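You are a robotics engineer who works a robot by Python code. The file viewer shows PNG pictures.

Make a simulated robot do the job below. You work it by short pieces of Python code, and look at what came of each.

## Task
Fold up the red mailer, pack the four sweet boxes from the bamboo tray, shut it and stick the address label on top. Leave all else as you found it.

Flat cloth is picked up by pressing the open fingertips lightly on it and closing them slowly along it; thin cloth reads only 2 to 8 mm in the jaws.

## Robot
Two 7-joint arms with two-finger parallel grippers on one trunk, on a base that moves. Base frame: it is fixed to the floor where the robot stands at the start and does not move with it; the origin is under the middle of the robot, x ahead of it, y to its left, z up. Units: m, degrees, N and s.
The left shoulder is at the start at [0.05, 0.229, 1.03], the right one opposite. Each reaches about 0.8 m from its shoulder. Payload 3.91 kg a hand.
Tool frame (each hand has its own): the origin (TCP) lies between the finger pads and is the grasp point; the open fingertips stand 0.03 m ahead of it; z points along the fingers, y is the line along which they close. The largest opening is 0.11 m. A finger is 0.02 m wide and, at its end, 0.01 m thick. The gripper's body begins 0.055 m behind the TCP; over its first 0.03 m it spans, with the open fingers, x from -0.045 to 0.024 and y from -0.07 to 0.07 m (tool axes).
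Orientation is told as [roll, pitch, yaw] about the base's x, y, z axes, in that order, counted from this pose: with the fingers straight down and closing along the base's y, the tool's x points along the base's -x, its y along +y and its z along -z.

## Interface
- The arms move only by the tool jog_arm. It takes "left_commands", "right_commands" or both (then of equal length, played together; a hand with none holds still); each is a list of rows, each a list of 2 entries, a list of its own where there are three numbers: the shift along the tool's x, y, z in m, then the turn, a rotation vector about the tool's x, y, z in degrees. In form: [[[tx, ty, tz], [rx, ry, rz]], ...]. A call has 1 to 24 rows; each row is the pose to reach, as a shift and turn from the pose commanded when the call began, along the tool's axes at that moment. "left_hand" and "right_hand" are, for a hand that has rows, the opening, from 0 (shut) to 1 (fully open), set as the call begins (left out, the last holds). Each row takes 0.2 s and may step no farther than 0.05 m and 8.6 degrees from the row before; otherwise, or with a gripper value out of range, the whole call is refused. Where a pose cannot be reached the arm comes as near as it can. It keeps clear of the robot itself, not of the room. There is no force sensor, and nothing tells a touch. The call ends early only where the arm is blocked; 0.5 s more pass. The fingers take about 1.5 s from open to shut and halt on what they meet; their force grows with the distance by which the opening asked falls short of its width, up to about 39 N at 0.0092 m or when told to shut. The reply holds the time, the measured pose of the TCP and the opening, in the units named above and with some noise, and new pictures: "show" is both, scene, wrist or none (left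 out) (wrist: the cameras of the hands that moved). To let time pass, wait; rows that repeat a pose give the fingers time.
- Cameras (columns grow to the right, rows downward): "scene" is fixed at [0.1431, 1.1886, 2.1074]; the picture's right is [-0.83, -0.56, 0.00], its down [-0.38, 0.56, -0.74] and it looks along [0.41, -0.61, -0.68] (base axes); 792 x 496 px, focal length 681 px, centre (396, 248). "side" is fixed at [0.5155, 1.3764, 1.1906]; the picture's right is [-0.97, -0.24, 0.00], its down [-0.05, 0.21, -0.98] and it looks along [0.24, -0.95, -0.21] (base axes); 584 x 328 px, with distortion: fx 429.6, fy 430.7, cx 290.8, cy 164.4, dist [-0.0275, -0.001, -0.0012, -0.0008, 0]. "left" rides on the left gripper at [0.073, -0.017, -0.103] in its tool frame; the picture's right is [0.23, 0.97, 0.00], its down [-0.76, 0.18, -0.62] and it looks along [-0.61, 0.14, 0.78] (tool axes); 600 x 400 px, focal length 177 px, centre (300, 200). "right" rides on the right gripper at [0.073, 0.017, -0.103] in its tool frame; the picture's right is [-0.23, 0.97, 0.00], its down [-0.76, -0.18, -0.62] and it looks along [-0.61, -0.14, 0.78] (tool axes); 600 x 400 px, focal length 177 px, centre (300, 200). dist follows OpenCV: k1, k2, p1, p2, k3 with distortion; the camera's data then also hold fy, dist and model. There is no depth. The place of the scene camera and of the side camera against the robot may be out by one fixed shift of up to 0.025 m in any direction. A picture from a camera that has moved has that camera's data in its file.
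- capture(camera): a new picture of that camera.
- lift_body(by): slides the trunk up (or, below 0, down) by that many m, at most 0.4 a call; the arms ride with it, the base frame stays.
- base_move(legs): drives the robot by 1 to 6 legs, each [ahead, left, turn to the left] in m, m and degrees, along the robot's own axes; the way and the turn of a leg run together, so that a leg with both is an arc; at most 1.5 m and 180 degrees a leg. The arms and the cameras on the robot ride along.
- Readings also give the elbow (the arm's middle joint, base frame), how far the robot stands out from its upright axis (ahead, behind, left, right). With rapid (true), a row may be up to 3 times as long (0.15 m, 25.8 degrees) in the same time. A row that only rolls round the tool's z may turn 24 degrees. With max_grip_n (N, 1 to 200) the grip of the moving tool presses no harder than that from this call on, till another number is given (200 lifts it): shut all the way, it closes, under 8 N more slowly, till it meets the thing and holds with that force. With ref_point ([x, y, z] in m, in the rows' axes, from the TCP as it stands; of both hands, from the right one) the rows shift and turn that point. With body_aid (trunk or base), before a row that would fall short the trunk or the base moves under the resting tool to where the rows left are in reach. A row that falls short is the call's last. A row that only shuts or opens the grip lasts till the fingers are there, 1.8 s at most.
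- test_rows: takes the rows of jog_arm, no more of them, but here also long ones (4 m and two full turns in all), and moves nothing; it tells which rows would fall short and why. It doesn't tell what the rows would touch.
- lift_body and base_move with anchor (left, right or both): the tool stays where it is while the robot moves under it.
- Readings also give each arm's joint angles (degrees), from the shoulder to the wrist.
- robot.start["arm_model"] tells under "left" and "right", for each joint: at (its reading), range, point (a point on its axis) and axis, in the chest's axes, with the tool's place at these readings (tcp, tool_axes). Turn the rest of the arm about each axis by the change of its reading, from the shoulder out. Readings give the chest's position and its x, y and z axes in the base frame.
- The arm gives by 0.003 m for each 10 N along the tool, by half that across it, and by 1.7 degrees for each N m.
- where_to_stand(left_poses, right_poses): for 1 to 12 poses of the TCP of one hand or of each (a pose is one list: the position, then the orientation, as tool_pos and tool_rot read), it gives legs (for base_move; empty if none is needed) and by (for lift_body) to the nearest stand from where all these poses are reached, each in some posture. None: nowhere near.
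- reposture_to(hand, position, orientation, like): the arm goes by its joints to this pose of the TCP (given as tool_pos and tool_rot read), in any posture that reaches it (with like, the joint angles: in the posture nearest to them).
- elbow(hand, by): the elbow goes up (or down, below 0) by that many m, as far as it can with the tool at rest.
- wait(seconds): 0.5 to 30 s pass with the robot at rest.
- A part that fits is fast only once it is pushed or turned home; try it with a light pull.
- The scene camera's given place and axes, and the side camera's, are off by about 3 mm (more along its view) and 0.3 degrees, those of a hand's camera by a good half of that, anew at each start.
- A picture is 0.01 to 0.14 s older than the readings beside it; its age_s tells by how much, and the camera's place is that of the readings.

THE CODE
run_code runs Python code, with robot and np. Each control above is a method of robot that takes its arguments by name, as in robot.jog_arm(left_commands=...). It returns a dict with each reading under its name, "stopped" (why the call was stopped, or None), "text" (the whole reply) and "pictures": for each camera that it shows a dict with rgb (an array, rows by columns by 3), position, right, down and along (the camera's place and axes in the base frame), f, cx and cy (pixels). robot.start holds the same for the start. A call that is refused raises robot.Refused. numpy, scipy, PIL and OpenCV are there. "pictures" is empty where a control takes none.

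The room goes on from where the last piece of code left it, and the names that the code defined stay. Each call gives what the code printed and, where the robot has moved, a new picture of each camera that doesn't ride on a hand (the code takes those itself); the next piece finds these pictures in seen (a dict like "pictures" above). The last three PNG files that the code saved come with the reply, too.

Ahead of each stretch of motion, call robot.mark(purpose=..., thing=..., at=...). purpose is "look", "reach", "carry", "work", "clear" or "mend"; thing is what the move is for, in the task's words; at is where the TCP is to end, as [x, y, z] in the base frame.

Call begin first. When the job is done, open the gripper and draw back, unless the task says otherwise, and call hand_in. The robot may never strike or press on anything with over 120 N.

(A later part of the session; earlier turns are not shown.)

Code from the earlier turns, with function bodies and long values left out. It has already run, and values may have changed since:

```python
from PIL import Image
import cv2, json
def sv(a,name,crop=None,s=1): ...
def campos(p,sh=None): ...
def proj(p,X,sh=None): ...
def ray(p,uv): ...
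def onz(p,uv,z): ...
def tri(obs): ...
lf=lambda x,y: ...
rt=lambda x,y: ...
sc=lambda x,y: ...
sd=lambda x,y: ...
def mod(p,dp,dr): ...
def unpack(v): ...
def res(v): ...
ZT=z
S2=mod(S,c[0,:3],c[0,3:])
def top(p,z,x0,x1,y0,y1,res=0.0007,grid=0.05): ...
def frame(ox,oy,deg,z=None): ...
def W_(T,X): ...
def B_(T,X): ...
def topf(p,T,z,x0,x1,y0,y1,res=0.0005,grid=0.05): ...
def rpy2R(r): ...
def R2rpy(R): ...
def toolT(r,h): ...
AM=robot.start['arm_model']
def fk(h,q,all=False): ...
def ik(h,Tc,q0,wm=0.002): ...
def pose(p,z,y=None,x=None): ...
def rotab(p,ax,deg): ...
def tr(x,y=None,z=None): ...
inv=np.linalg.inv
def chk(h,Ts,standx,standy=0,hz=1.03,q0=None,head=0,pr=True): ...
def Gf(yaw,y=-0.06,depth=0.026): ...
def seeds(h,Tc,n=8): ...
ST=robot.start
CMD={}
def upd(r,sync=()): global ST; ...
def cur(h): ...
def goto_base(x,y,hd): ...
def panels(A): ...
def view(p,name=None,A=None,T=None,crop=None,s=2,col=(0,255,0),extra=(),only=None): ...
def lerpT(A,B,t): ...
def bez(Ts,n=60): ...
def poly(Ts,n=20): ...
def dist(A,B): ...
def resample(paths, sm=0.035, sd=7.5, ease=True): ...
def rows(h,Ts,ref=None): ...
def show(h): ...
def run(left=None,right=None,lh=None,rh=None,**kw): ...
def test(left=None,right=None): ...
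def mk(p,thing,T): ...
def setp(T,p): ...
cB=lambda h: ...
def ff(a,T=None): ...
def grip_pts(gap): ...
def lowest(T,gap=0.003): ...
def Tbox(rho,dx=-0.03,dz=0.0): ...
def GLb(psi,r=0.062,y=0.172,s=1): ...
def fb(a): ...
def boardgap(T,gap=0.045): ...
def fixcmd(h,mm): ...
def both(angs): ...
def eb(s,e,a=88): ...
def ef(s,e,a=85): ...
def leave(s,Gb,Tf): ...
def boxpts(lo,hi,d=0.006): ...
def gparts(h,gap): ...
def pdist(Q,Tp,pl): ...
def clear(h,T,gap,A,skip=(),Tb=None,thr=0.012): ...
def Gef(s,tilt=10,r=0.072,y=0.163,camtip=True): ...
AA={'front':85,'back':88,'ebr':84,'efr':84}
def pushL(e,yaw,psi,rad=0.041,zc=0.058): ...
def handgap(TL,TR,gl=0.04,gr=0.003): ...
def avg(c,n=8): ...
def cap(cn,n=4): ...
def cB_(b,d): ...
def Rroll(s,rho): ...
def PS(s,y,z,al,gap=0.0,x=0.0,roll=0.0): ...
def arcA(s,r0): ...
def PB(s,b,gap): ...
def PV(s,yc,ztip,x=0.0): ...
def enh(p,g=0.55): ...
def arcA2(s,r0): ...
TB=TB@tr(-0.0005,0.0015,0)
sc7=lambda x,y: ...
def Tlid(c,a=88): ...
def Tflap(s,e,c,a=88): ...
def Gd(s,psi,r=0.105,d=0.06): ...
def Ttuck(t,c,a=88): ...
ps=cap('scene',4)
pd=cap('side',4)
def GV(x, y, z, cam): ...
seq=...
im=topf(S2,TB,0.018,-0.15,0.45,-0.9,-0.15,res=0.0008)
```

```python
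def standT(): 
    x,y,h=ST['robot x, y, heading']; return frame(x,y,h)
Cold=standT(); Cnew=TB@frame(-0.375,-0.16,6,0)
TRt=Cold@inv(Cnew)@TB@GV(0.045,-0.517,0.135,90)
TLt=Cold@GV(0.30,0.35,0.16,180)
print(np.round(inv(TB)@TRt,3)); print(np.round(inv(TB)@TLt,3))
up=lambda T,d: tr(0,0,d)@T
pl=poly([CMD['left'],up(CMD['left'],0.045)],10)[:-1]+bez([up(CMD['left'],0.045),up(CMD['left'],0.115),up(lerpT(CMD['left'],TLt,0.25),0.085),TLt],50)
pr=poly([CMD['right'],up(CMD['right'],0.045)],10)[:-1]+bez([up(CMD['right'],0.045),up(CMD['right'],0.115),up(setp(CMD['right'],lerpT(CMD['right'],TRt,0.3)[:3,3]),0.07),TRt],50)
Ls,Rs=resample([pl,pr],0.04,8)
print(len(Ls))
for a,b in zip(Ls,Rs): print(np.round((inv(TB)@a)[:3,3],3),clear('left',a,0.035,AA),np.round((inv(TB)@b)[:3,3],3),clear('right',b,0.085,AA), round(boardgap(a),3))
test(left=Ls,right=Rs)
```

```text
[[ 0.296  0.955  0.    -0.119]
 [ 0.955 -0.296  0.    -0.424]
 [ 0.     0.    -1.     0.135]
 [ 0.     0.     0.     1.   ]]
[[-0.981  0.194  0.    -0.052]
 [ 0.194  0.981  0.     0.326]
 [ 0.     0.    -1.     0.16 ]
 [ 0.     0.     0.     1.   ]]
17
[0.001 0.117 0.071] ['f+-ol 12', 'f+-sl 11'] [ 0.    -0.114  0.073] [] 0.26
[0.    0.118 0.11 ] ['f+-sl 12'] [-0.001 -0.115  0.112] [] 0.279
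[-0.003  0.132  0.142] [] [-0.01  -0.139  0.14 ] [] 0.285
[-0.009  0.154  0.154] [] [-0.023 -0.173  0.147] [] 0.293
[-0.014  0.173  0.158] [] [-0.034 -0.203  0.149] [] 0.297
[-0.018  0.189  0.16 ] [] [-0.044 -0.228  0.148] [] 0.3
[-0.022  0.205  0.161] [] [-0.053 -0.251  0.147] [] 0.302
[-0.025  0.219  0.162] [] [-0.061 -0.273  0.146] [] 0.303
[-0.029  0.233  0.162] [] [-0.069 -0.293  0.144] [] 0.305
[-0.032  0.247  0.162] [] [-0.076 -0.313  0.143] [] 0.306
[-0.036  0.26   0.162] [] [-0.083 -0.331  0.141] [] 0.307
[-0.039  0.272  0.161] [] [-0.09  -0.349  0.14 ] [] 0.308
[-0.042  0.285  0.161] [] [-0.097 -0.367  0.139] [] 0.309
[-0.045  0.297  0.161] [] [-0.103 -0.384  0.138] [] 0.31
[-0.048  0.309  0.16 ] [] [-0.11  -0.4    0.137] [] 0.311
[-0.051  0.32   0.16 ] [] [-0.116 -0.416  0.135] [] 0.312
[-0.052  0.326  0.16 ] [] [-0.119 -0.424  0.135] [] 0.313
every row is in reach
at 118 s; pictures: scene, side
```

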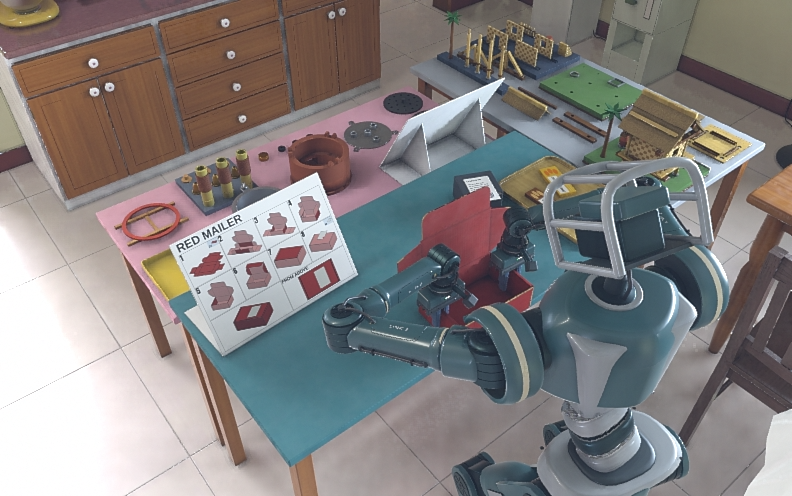

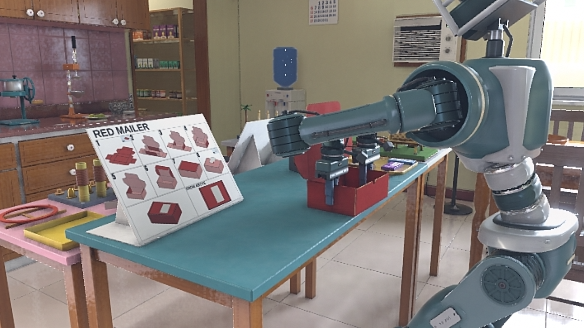

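```python
mk('clear','red mailer',Rs[-1])
r=run(left=[CMD['left']]+Ls,right=[CMD['right']]+Rs,lh=0.35,rh=0.78)
pr_=cap('right',3); pl_=cap('left',3); pd=cap('side',3)
view(enh(pr_),'a_r.png',A=AA,s=2); view(enh(pl_),'a_l.png',A=AA,s=2)
print(ST['chest position'])
```

```text
left B [-0.0503  0.3264  0.1606] z [ 0.  0. -1.] x [-0.98  0.2  -0.  ] gap 0.038 dev(B)mm [2.  0.5 0.6] [-0.1 -0.2  0.1] q [79.3, 90.3, -74.1, 133.6, -86.6, 93.6, -136.6] elb [-0.24  0.56  0.33]
right B [-0.1185 -0.4218  0.1335] z [-0.01  0.   -1.  ] x [0.3  0.96 0.  ] gap 0.0859 dev(B)mm [ 0.4  2.6 -1.5] [ 0.3 -0.  -0. ] q [93.7, 82.5, -94.7, 112.9, -89.7, 89.2, -53.6] elb [-0.41 -0.5   0.33]
[0.2737, 0.2782, 1.1089]
at 123 s; pictures: scene, side, a_r.png, a_l.png
```

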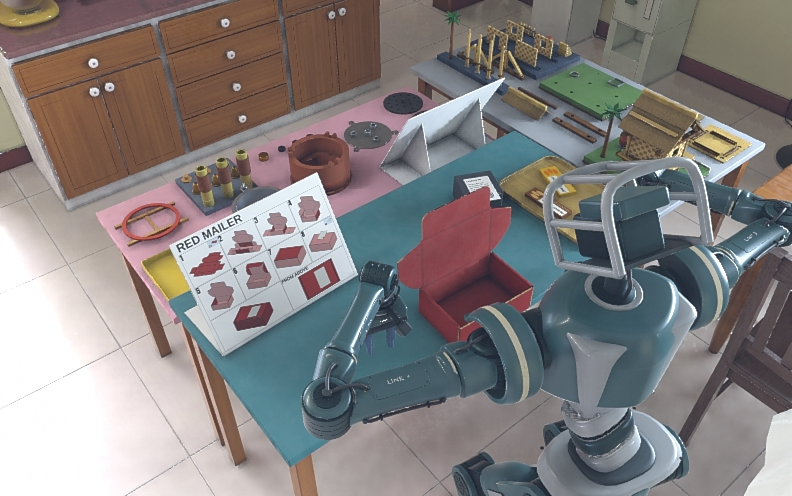

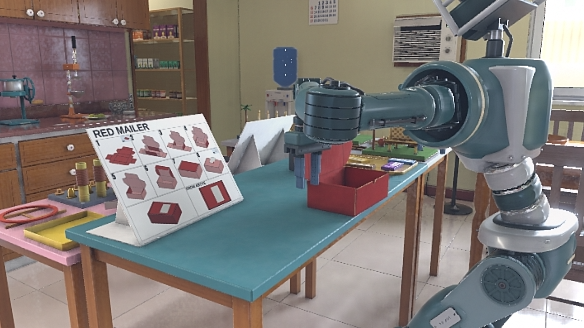

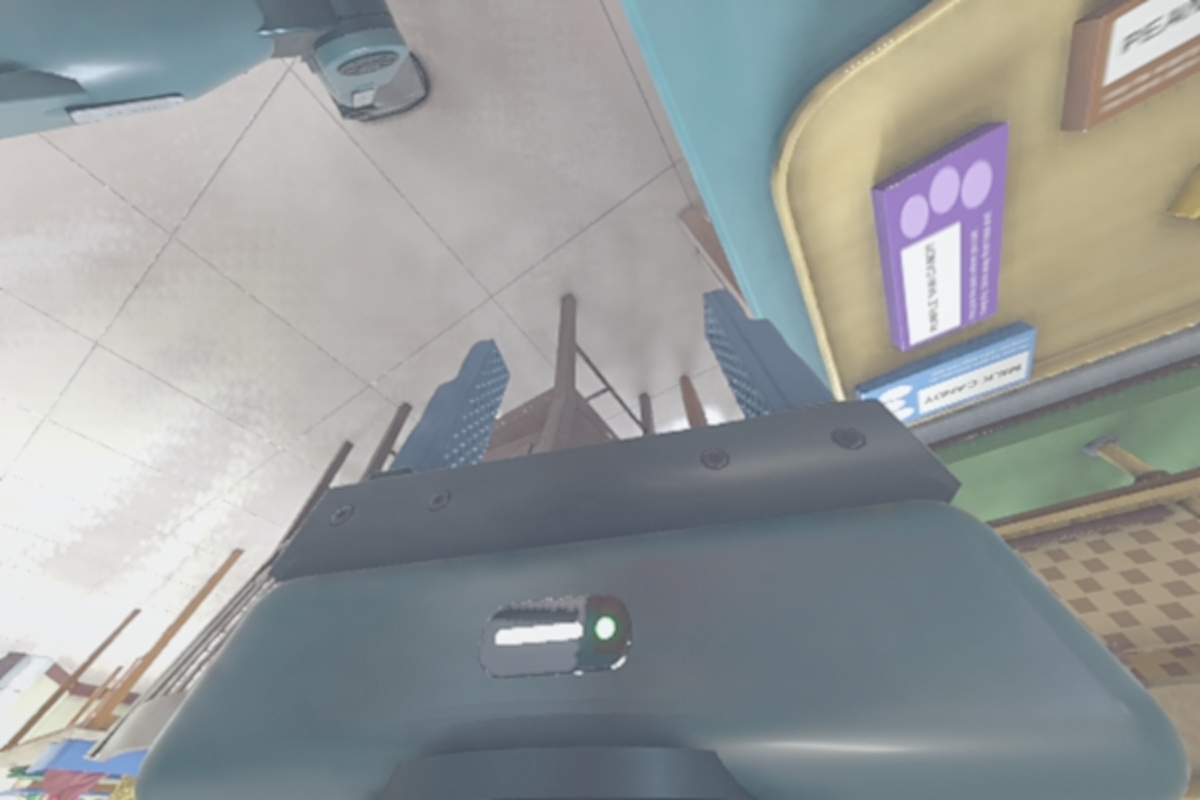

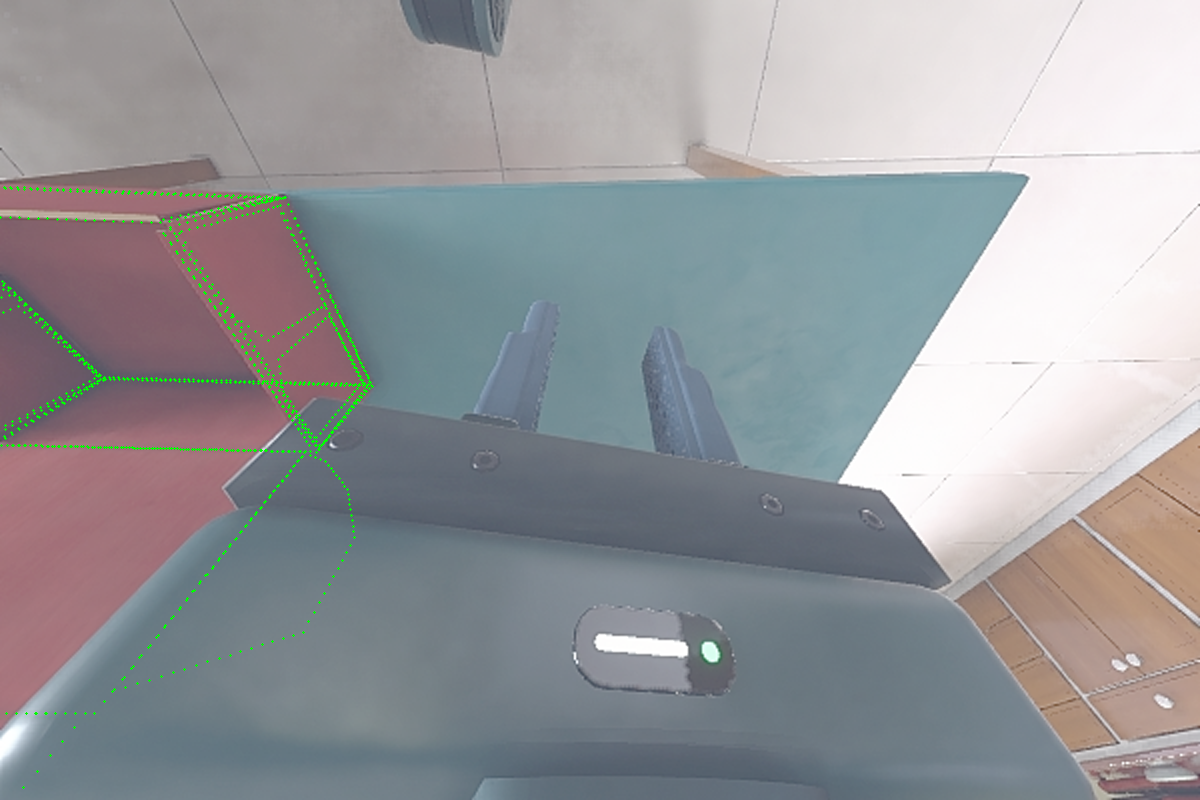

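```python
ps=cap('scene',3)
print('chair foot',np.round(B_(TB,onz(pr_,(568/2,296/2),0)),3), 'wheel',np.round(B_(TB,onz(pr_,(420/2,100/2),0.03)),3),'table leg',np.round(B_(TB,onz(pr_,(690/2,210/2),0.0)),3))
print('chair foot scene',np.round(B_(TB,onz(ps,(680,440),0)),3))
for z in (0.85,0.95,1.05): print(z,np.round(B_(TB,onz(ps,(765,250),z)),3))
sv(ps,'a_s.png',crop=(560,100,792,496),s=3)
print(goto_base(Cnew[0,3],Cnew[1,3],-20.5+6), ST['stands out'])
```

```text
chair foot [-0.378 -0.664 -0.782] wheel [-0.402 -0.134 -0.752] table leg [ 0.021 -0.631 -0.782]
chair foot scene [-0.374 -0.697 -0.782]
0.85 [-0.333 -0.732  0.068]
0.95 [-0.375 -0.605  0.168]
1.05 [-0.417 -0.477  0.268]
[[0.04868560171072296, -0.1996034710019177, 17.2]] [0.437, 0.295, 0.602, 0.595]
at 123 s; pictures: a_s.png
```

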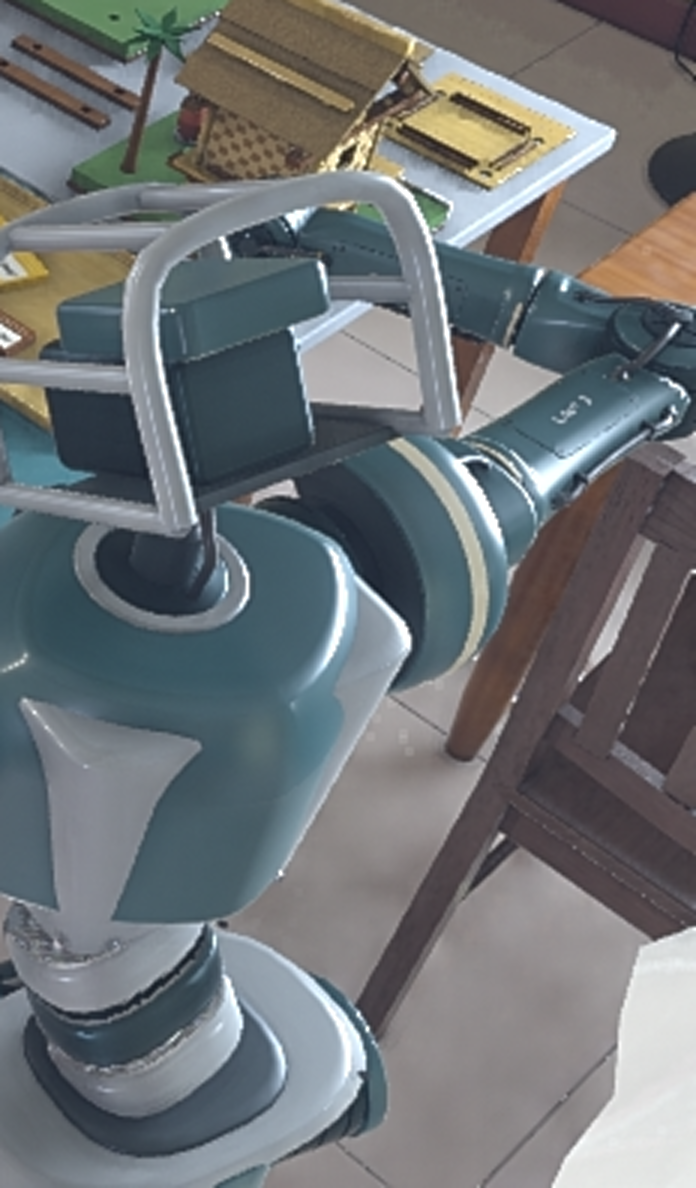

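```python
mk('reach','purple sweet box',TB@GV(0.045,-0.517,0.135,90))
r=robot.base_move(legs=goto_base(Cnew[0,3],Cnew[1,3],-20.5+6)); print(r['stopped'],r['robot x, y, heading'])
upd(r,('left','right')); show('left'); show('right'); print(np.round(inv(TB)@standT(),3))
p1=cap('right',4); sv(enh(p1,0.8),'a_r.png',s=2)
sv(topf(enh(p1,0.8),TB,0.019,-0.06,0.36,-0.72,-0.36,res=0.0004),'a_top.png')
```

```text
None [0.2396, 0.0723, -14.5]
left B [-0.111   0.2192  0.1592] z [ 0.01  0.   -1.  ] x [-0.99 -0.1  -0.01] gap 0.038 dev(B)mm [0. 0. 0.] [ 0. -0.  0.] q [79.3, 90.2, -74.1, 133.6, -86.6, 93.7, -136.5] elb [-0.36  0.39  0.33]
right B [ 0.0453 -0.5164  0.1327] z [-0.01  0.   -1.  ] x [-0.  1.  0.] gap 0.0859 dev(B)mm [0. 0. 0.] [ 0. -0. -0.] q [93.7, 82.5, -94.6, 112.7, -89.6, 89.2, -53.7] elb [-0.21 -0.68  0.33]
[[ 0.995 -0.105  0.    -0.372]
 [ 0.105  0.995  0.    -0.161]
 [ 0.     0.     1.     0.   ]
 [ 0.     0.     0.     1.   ]]
at 125 s; pictures: scene, side, a_r.png, a_top.png
```

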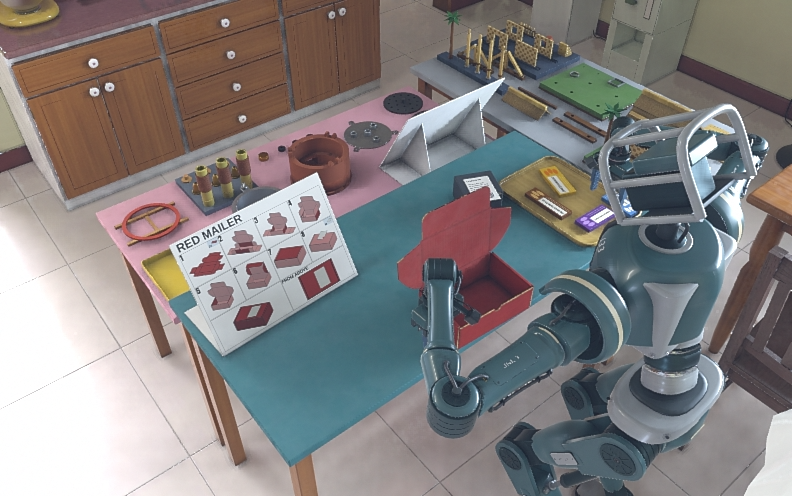

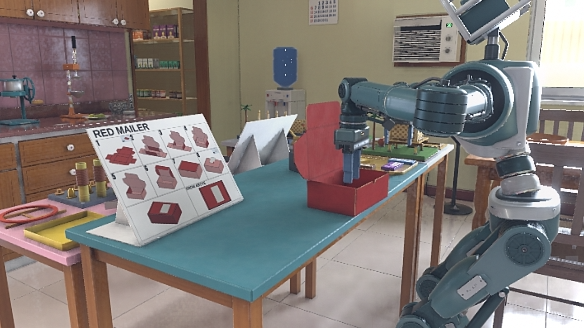

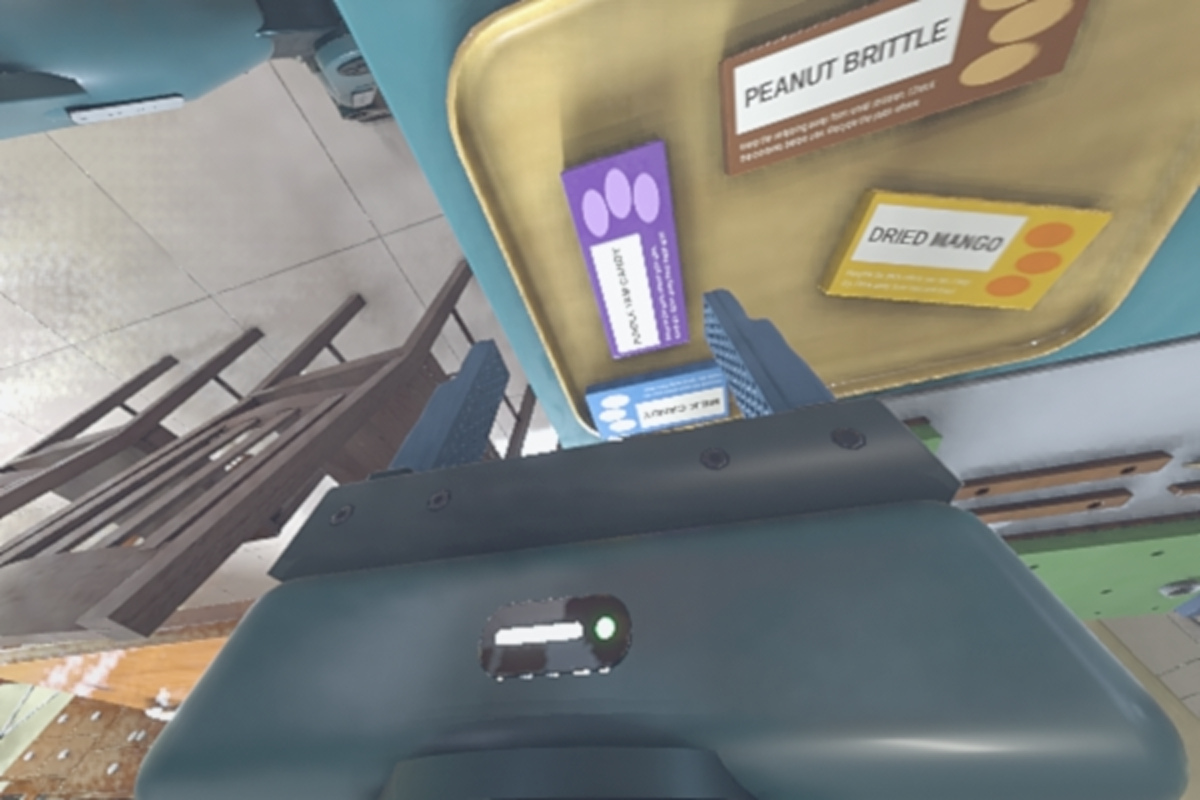

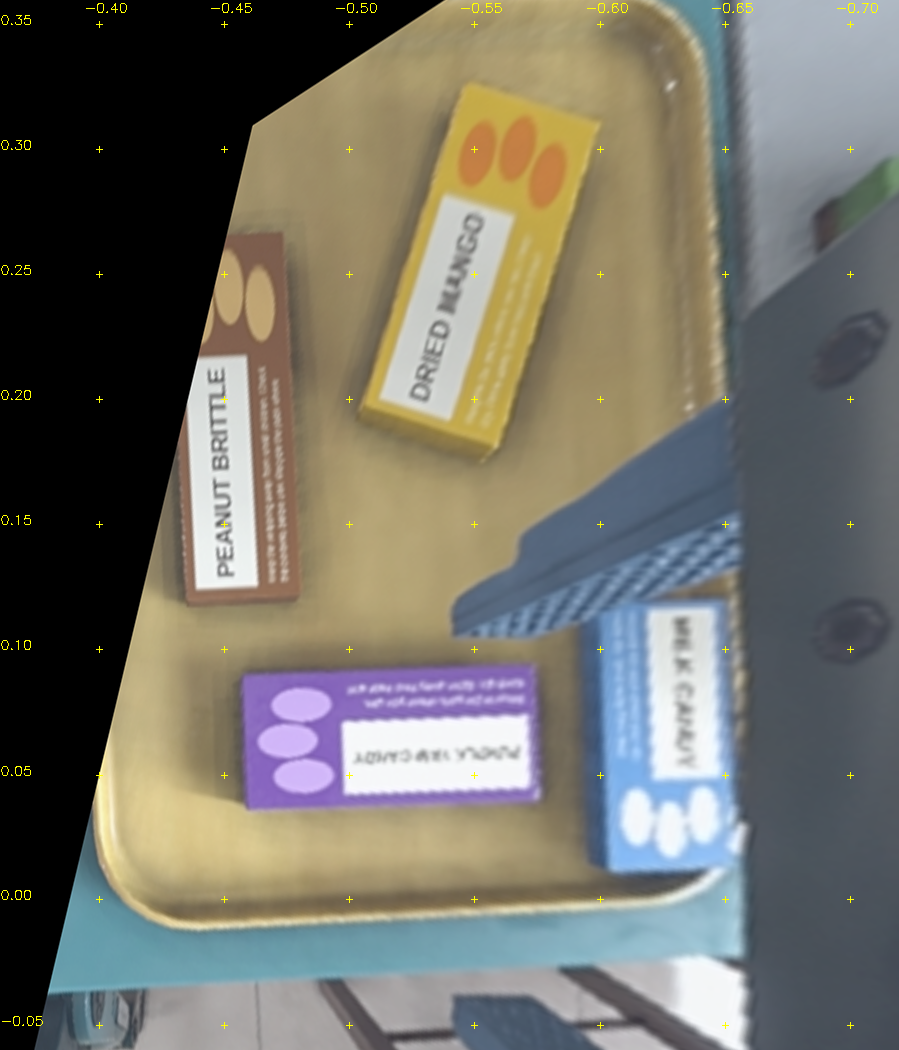

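```python
def zg(p,name,crop,s,g=0.8,step=10):
    a=enh(p,g)['rgb'][crop[1]:crop[3],crop[0]:crop[2]]; im=cv2.resize(a,None,fx=s,fy=s,interpolation=cv2.INTER_CUBIC)
    for u in range(-(-crop[0]//step)*step,crop[2],step):
        cv2.putText(im,str(u),((u-crop[0])*s-10,10),0,.35,(255,255,0),1)
        for v in range(-(-crop[1]//step)*step,crop[3],step): cv2.circle(im,((u-crop[0])*s,(v-crop[1])*s),1,(255,255,0),-1)
    for v in range(-(-crop[1]//step)*step,crop[3],step): cv2.putText(im,str(v),(0,(v-crop[1])*s+4),0,.35,(255,255,0),1)
    Image.fromarray(im).save(name)
zg(pr_,'a1.png',(400,40,600,230),6); zg(p1,'a2.png',(260,50,450,230),6)
ps=cap('scene',6); zg(ps,'a3.png',(490,150,650,255),8)
```

```text
at 125 s; pictures: a1.png, a2.png, a3.png
```

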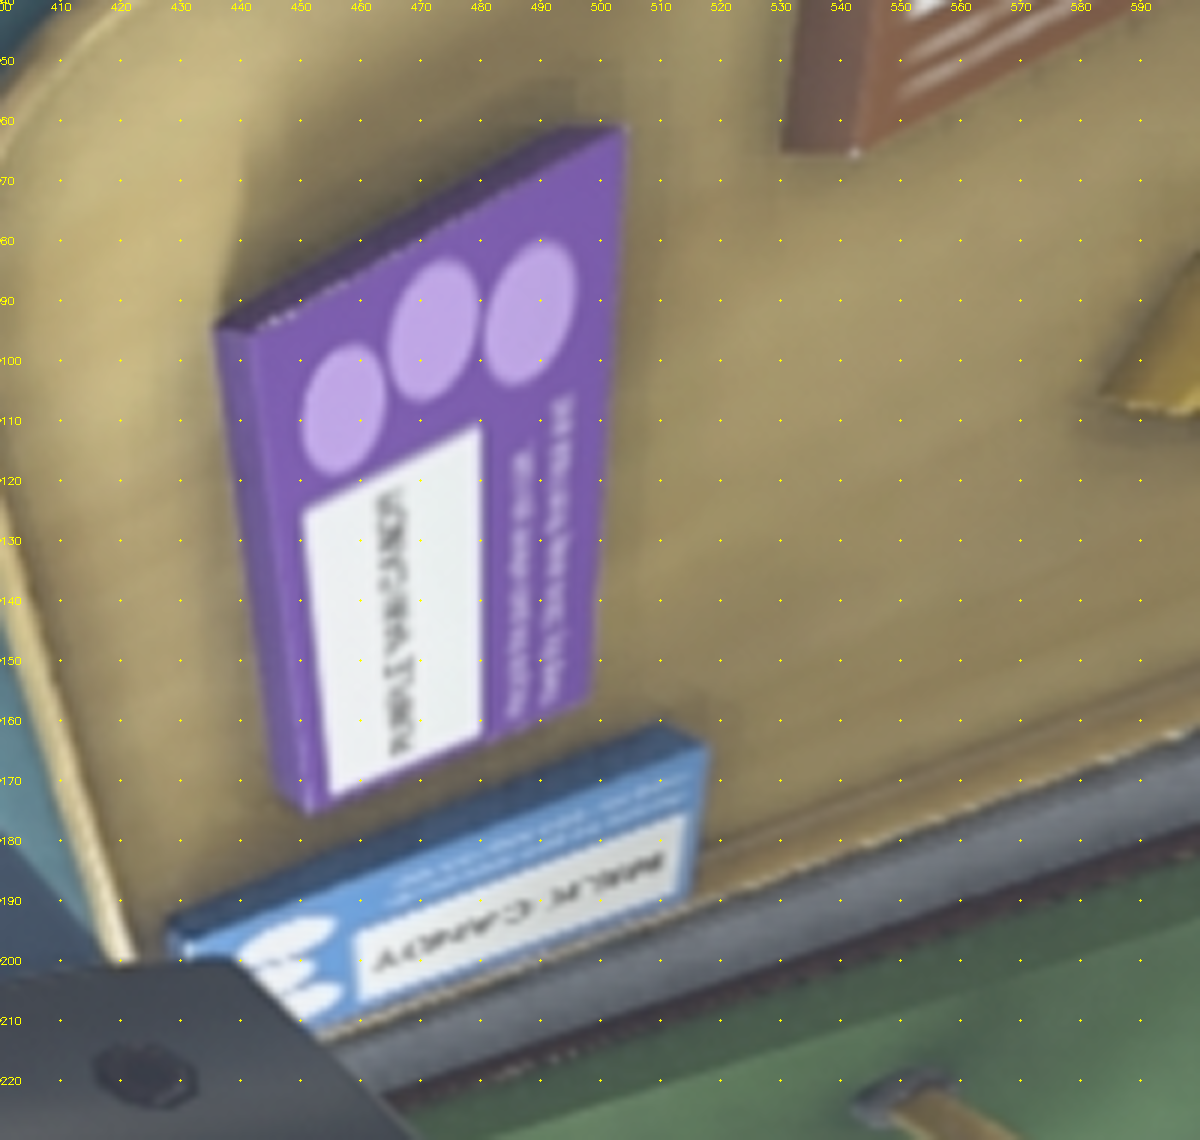

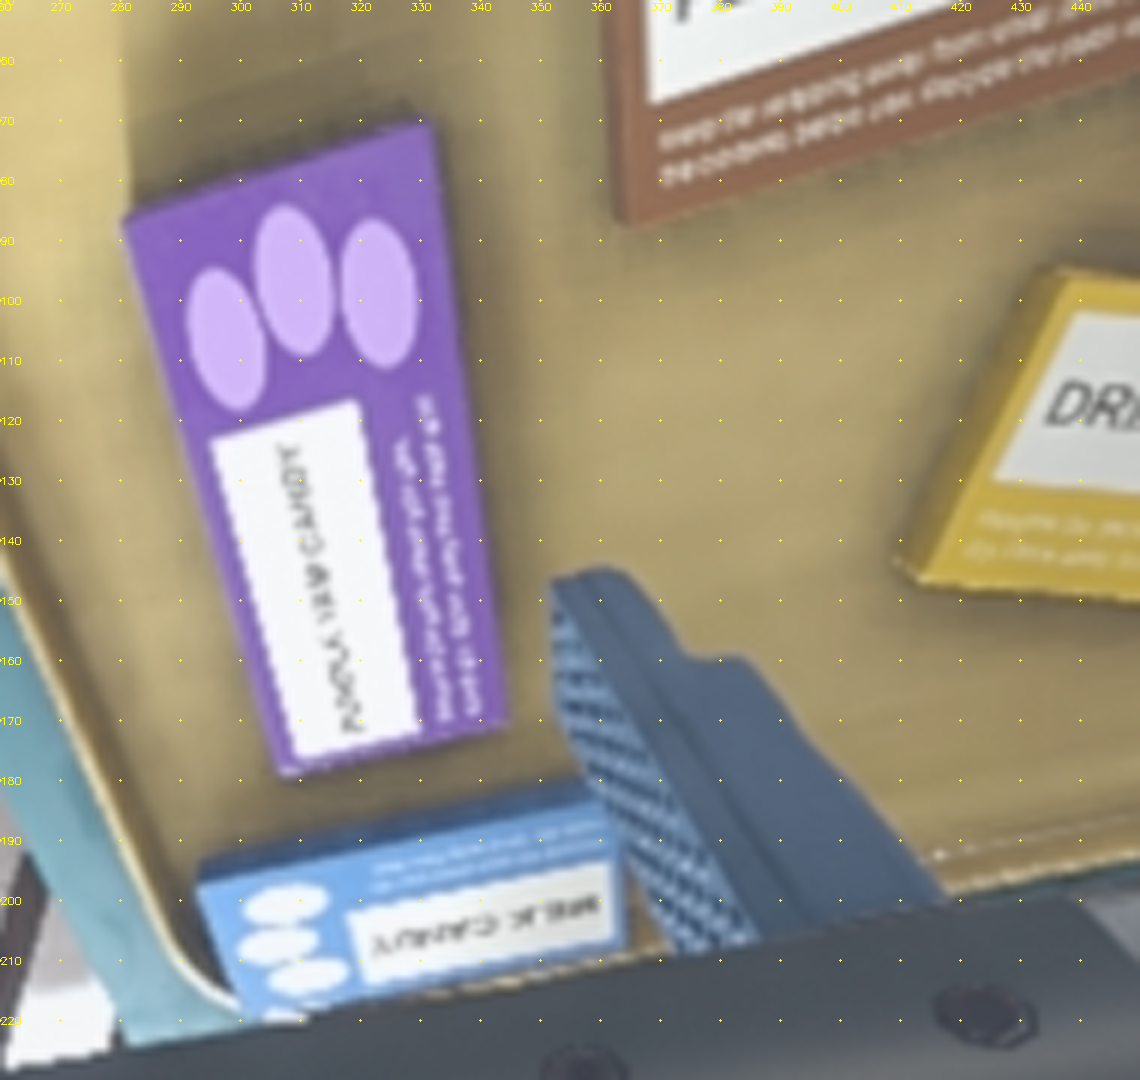

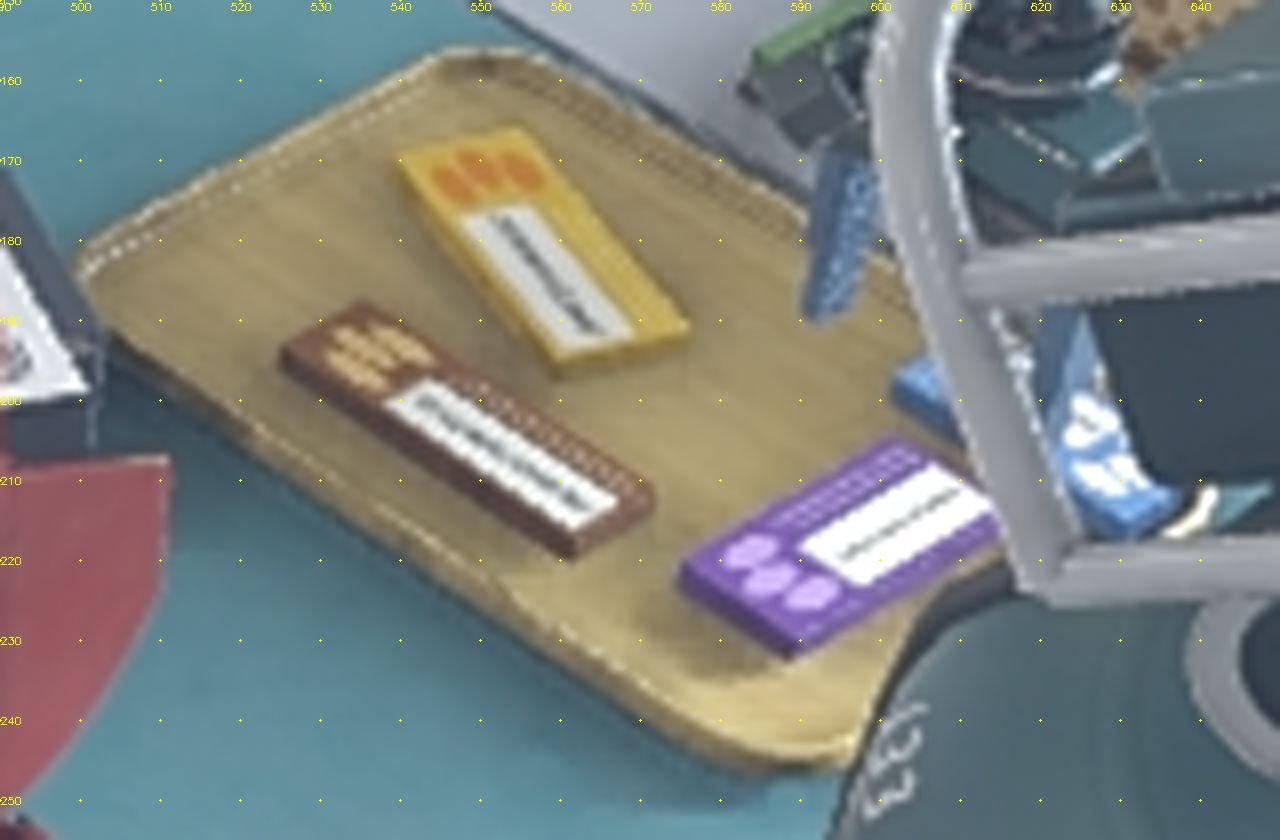

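```python
def T3(*obs):
    X,res=tri([(p,np.array(uv,float)) for p,uv in obs]); return np.round(B_(TB,X),4),res
for n,o in dict(
 pu_nl=[(pr_,(442,96)),(p1,(280.5,86.7))], pu_fl=[(pr_,(504.3,61)),(p1,(332,70.3))], pu_fr=[(pr_,(498.3,156.5)),(p1,(345,170.7))], pu_nr=[(pr_,(451.5,175.5)),(p1,(306.5,179.5))],
 pu_w1=[(pr_,(450.3,125)),(p1,(295,123.2))], pu_w2=[(pr_,(480,110.7)),(p1,(319.6,116.6))],
 bl_nl=[(pr_,(431,197.5)),(p1,(293,197.5))], bl_w1=[(pr_,(458.8,195.7)),(p1,(317.5,202))], bl_w2=[(pr_,(514.2,175.5)),(p1,(362.3,193.3))],bl_w3=[(pr_,(460,207.3)),(p1,(320.7,214.2))],
 br_nr=[(pr_,(543,65.6)),(p1,(365.7,87.7))], br_nr_b=[(pr_,(530,65.2)),(p1,(362.6,86))], ye_nr=[(pr_,(597,109.3)),(p1,(413.7,147.2))], ye_nr_b=[(pr_,(583.7,105.5)),(p1,(409,143.5))]).items(): print(n,*T3(*o))
print('with scene',T3((p1,(295,123.2)),(ps,(597.5,223.2))),T3((p1,(319.6,116.6)),(ps,(589.7,218))),T3((p1,(413.7,147.2)),(ps,(576,190.7))))
def vert(p,uv_top,ztop,uv_bot):
    X=onz(p,uv_top,ZT+ztop); zs=np.linspace(-0.01,ztop,200)
    e=[np.linalg.norm(proj(p,[X[0],X[1],ZT+z])[0]-uv_bot) for z in zs]; return round(zs[np.argmin(e)],4),round(min(e),2)
for zt in(0.016,0.019,0.022):
    print(zt,vert(pr_,(442,96),zt,(435.7,94)),vert(pr_,(543,65.6),zt,(530,65.2)),vert(pr_,(518,164.5),zt,(509.5,160.5)),vert(pr_,(597,109.3),zt,(583.7,105.5)))
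```

```text
pu_nl [ 0.0356 -0.4598  0.0156] [array([ 0.3, -0.8]), array([-0.2,  0.8])]
pu_fl [ 0.0906 -0.458   0.0146] [array([ 0.3, -0.5]), array([-0.2,  0.4])]
pu_fr [ 0.0951 -0.5766  0.0146] [array([ 0. , -0.1]), array([-0. ,  0.1])]
pu_nr [ 0.0393 -0.5773  0.0162] [array([-0. ,  0.2]), array([ 0. , -0.2])]
pu_w1 [ 0.0417 -0.4986  0.0154] [array([ 0.1, -0.3]), array([-0.1,  0.3])]
pu_w2 [ 0.0714 -0.498   0.0154] [array([ 0.2, -0.3]), array([-0.1,  0.3])]
bl_nl [ 0.0109 -0.6072  0.0144] [array([ 0. , -0.3]), array([-0.1,  0.3])]
bl_w1 [ 0.0476 -0.6233  0.0161] [array([ 0. , -0.1]), array([-0. ,  0.1])]
bl_w2 [ 0.1185 -0.6241  0.0135] [array([ 0.1, -0.3]), array([-0.1,  0.3])]
bl_w3 [ 0.0484 -0.6505  0.0167] [array([ 0. , -0.1]), array([-0.1,  0.1])]
br_nr [ 0.1235 -0.4811  0.0152] [array([ 0.5, -0.7]), array([-0.3,  0.6])]
br_nr_b [ 0.1236 -0.481   0.0025] [array([ 0.5, -0.8]), array([-0.3,  0.7])]
ye_nr [ 0.1827 -0.561   0.0167] [array([ 0.2, -0.3]), array([-0.1,  0.2])]
ye_nr_b [ 0.1832 -0.5604  0.0037] [array([-0.3,  0.4]), array([ 0.2, -0.3])]
with scene (array([ 0.0405, -0.4997,  0.0156]), [array([-0.9,  1.5]), array([-1.2,  0. ])]) (array([ 0.0701, -0.4988,  0.0161]), [array([-1. ,  1.5]), array([-1.1, -0.1])]) (array([ 0.1797, -0.5582,  0.0216]), [array([-0.4,  0.2]), array([-0.2, -0.2])])
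0.016 (np.float64(0.0044), np.float64(0.32)) (np.float64(0.0033), np.float64(0.04)) (np.float64(0.0035), np.float64(0.14)) (np.float64(0.0038), np.float64(1.51))
0.019 (np.float64(0.0075), np.float64(0.32)) (np.float64(0.0065), np.float64(0.05)) (np.float64(0.0066), np.float64(0.14)) (np.float64(0.0071), np.float64(1.51))
0.022 (np.float64(0.0107), np.float64(0.32)) (np.float64(0.0096), np.float64(0.07)) (np.float64(0.0098), np.float64(0.14)) (np.float64(0.0101), np.float64(1.51))
at 125 s; pictures: none, as the robot has not moved
```

```python
a=topf(enh(p1,0.8),TB,0.0155,-0.04,0.36,-0.70,-0.40,res=0.0004,grid=0.02); sv(a,'a1.png')
b=topf(enh(pr_,0.8),TB,0.0155,-0.04,0.22,-0.72,-0.54,res=0.00025,grid=0.02); sv(b,'a2.png')
c=topf(ps,TB,0.0155,-0.04,0.40,-0.70,-0.36,res=0.0005,grid=0.02); sv(c,'a3.png')
```

```text
at 125 s; pictures: a1.png, a2.png, a3.png
```

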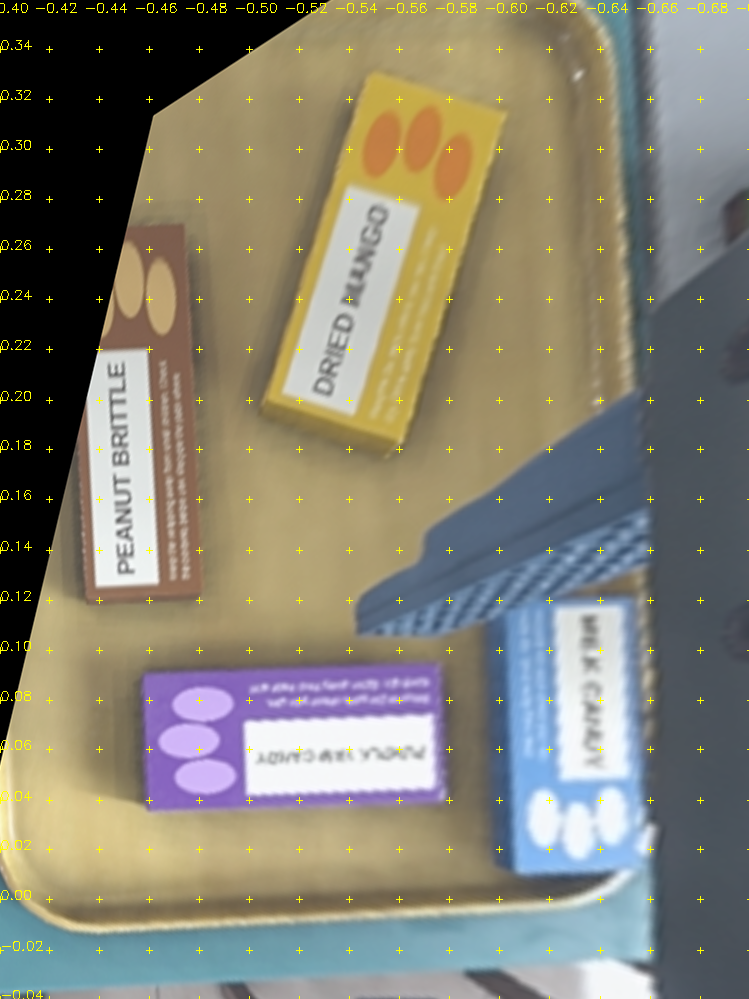

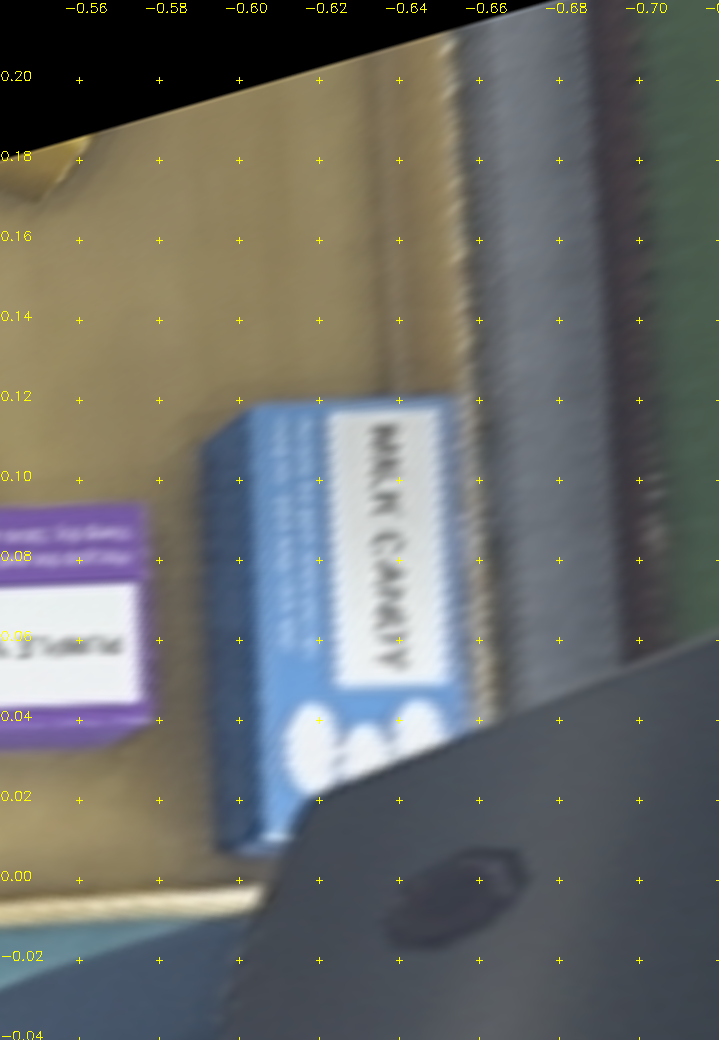

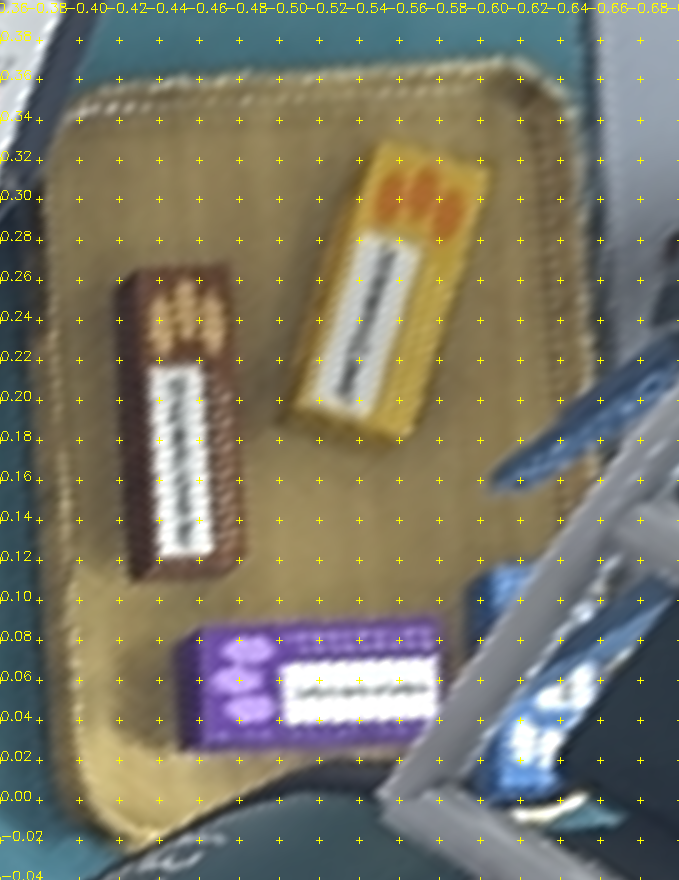

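```python
G=TB@GV(0.065,-0.518,0.0365,92)
Rs,=resample([bez([CMD['right'],up(G,0.06),G],40)],0.035,7)
mk('reach','purple sweet box',G)
r=run(right=Rs)
p2=cap('right',3); sv(enh(p2,0.8),'a_r.png',s=2)
```

```text
right B [ 0.064  -0.5198  0.0357] z [ 0. -0. -1.] x [-0.03  1.   -0.  ] gap 0.0859 dev(B)mm [-1.  -1.8 -0.8] [ 0.  -0.1  0.2] q [82.2, 77.3, -99.6, 105.5, -96.6, 74.1, -56.4] elb [-0.18 -0.67  0.31]
at 126 s; pictures: scene, side, a_r.png
```

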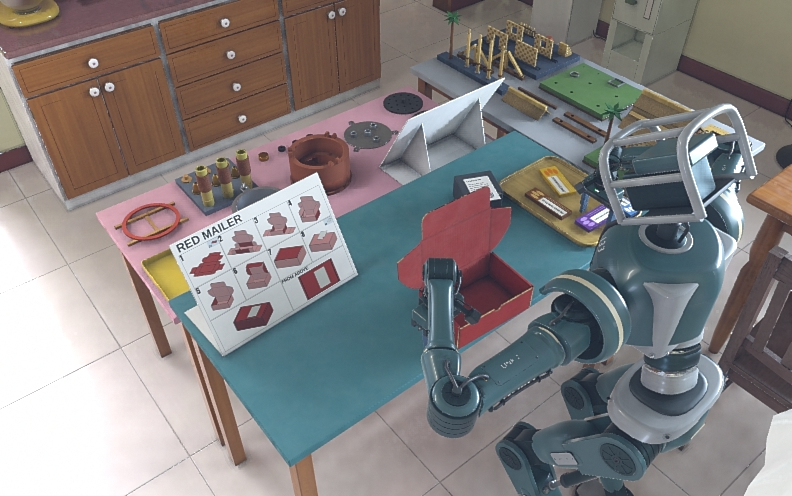

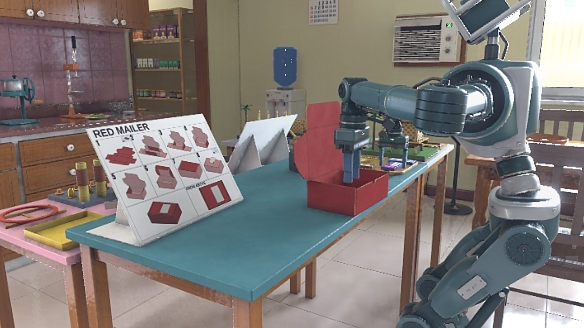

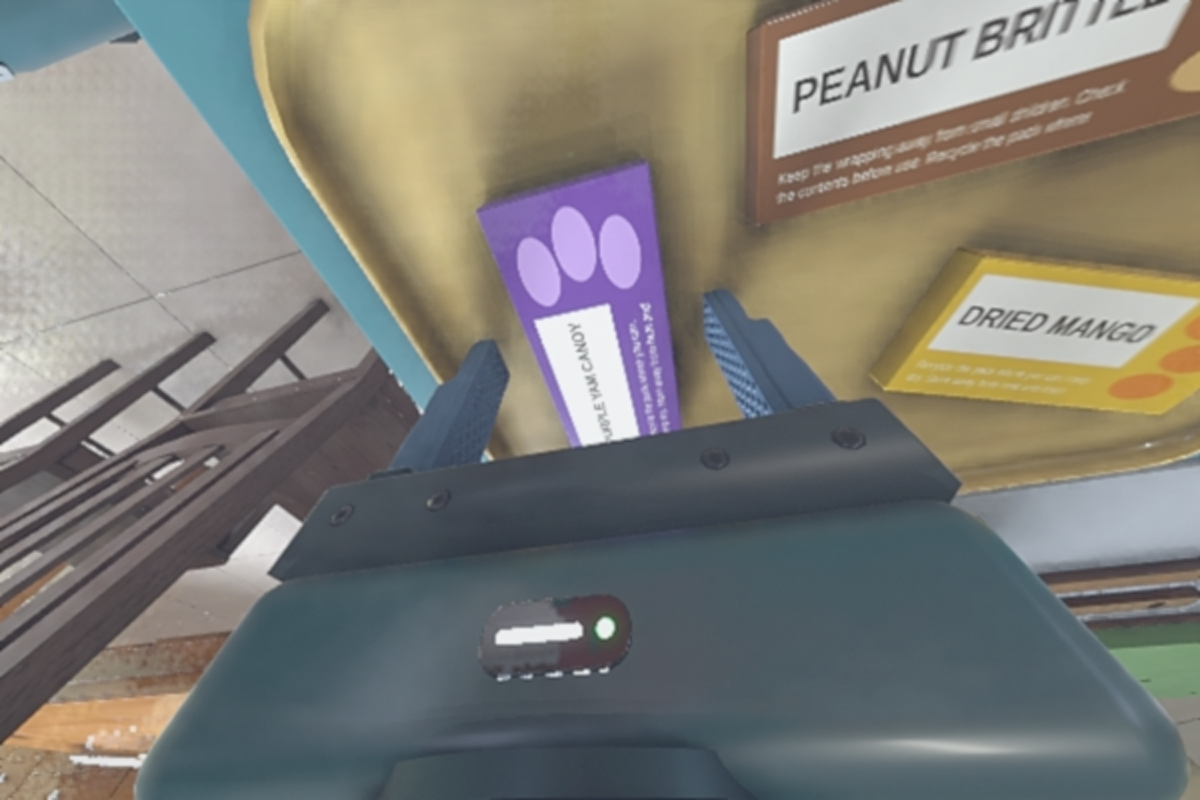

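```python
mk('reach','purple sweet box',CMD['right'])
r=run(right=[CMD['right']],rh=0,max_grip_n=15)
def sweetpts(L,Wd,off=0.0,zb=0.0322): return boxpts([off-L/2,-Wd/2,zb-0.012],[off+L/2,Wd/2,zb],0.005)
def sclear(T,P,thr=0.012,skip=('base',)):
    Q=W_(inv(TB)@T,P); return ['S-%s %.0f'%(k,1000*d) for k,(Tp,pl) in panels(AA).items() if k not in skip for d in [pdist(Q,Tp,pl)] if d<thr]
from scipy.interpolate import PchipInterpolator, CubicSpline
def vpath(keys,n=160):
    # keys: rows x,y,z,cam ; smooth monotone interpolation over chord length
    K=np.array(keys,float); d=np.r_[0,np.cumsum(np.linalg.norm(np.diff(K[:,:3],axis=0),axis=1)+0.0002*np.abs(np.diff(K[:,3])))]
    S=PchipInterpolator(d,K)(np.linspace(0,d[-1],n))
    return [TB@GV(*s) for s in S]
def keyof(h):
    T=cB(h); return [*T[:3,3],np.degrees(np.arctan2(T[1,0],T[0,0]))]
k0=keyof('right'); print(k0)
P=vpath([k0,[k0[0]-0.002,k0[1]+0.004,0.062,94],[0.035,-0.40,0.125,115],[0.0,-0.20,0.150,152],[0.002,-0.03,0.145,176],[0.007,0.032,0.10,180],[0.008,0.038,0.06,180],[0.008,0.038,0.0348,180]])
Rs,=resample([P],0.04,8); print(len(Rs))
SP=sweetpts(0.118,0.056)
for T in Rs: print(np.round((inv(TB)@T)[:3,3],3),clear('right',T,0.056,AA),sclear(T,SP),round(handgap(CMD['left'],T,0.038,0.056),3))
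test(right=Rs)
```

```text
right B [ 0.065  -0.5177  0.0371] z [ 0. -0. -1.] x [-0.03  1.   -0.  ] gap 0.0552 dev(B)mm [0.  0.3 0.6] [ 0.  -0.1  0.2] q [82.3, 77.2, -99.6, 105.6, -96.6, 74.2, -56.4] elb [-0.18 -0.67  0.31]
[np.float64(0.06500000000000006), np.float64(-0.518), np.float64(0.03649999999999998), np.float64(92.0)]
19
[ 0.064 -0.516  0.055] [] [] 0.592
[ 0.057 -0.495  0.086] [] [] 0.569
[ 0.049 -0.463  0.104] [] [] 0.534
[ 0.041 -0.428  0.117] [] [] 0.495
[ 0.033 -0.392  0.127] [] [] 0.457
[ 0.025 -0.356  0.134] [] [] 0.419
[ 0.016 -0.32   0.14 ] [] [] 0.384
[ 0.009 -0.283  0.145] [] [] 0.35
[ 0.003 -0.245  0.148] [] [] 0.318
[ 0.    -0.207  0.15 ] [] [] 0.286
[ 0.    -0.169  0.15 ] [] [] 0.255
[ 0.    -0.131  0.149] [] [] 0.226
[ 0.001 -0.093  0.148] [] [] 0.196
[ 0.001 -0.055  0.147] [] [] 0.165
[ 0.003 -0.018  0.142] [] [] 0.13
[0.005 0.015 0.123] [] [] 0.101
[0.007 0.034 0.092] [] ['S-back 10'] 0.086
[0.008 0.038 0.054] [] ['S-back 8'] 0.088
[0.008 0.038 0.035] ['f+-base 3', 'f+-table 6', 'f--base 3', 'f--table 6'] ['S-back 7'] 0.093
every row is in reach
at 129 s; pictures: scene, side
```

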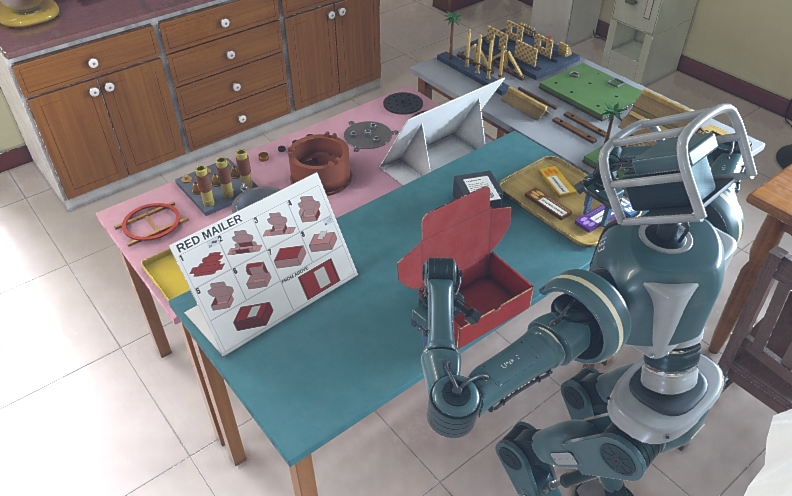

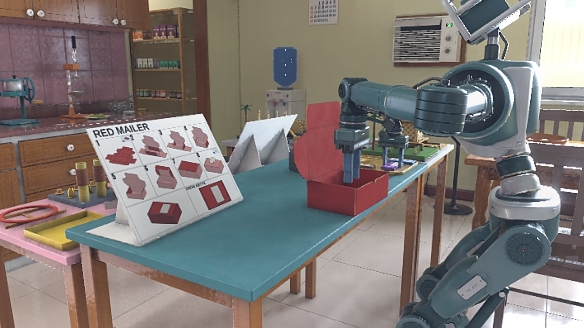

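```python
pl_=cap('left',3); view(enh(pl_),'a_l.png',A=AA,s=3,crop=(0,100,330,400))
```

```text
at 129 s; pictures: a_l.png
```

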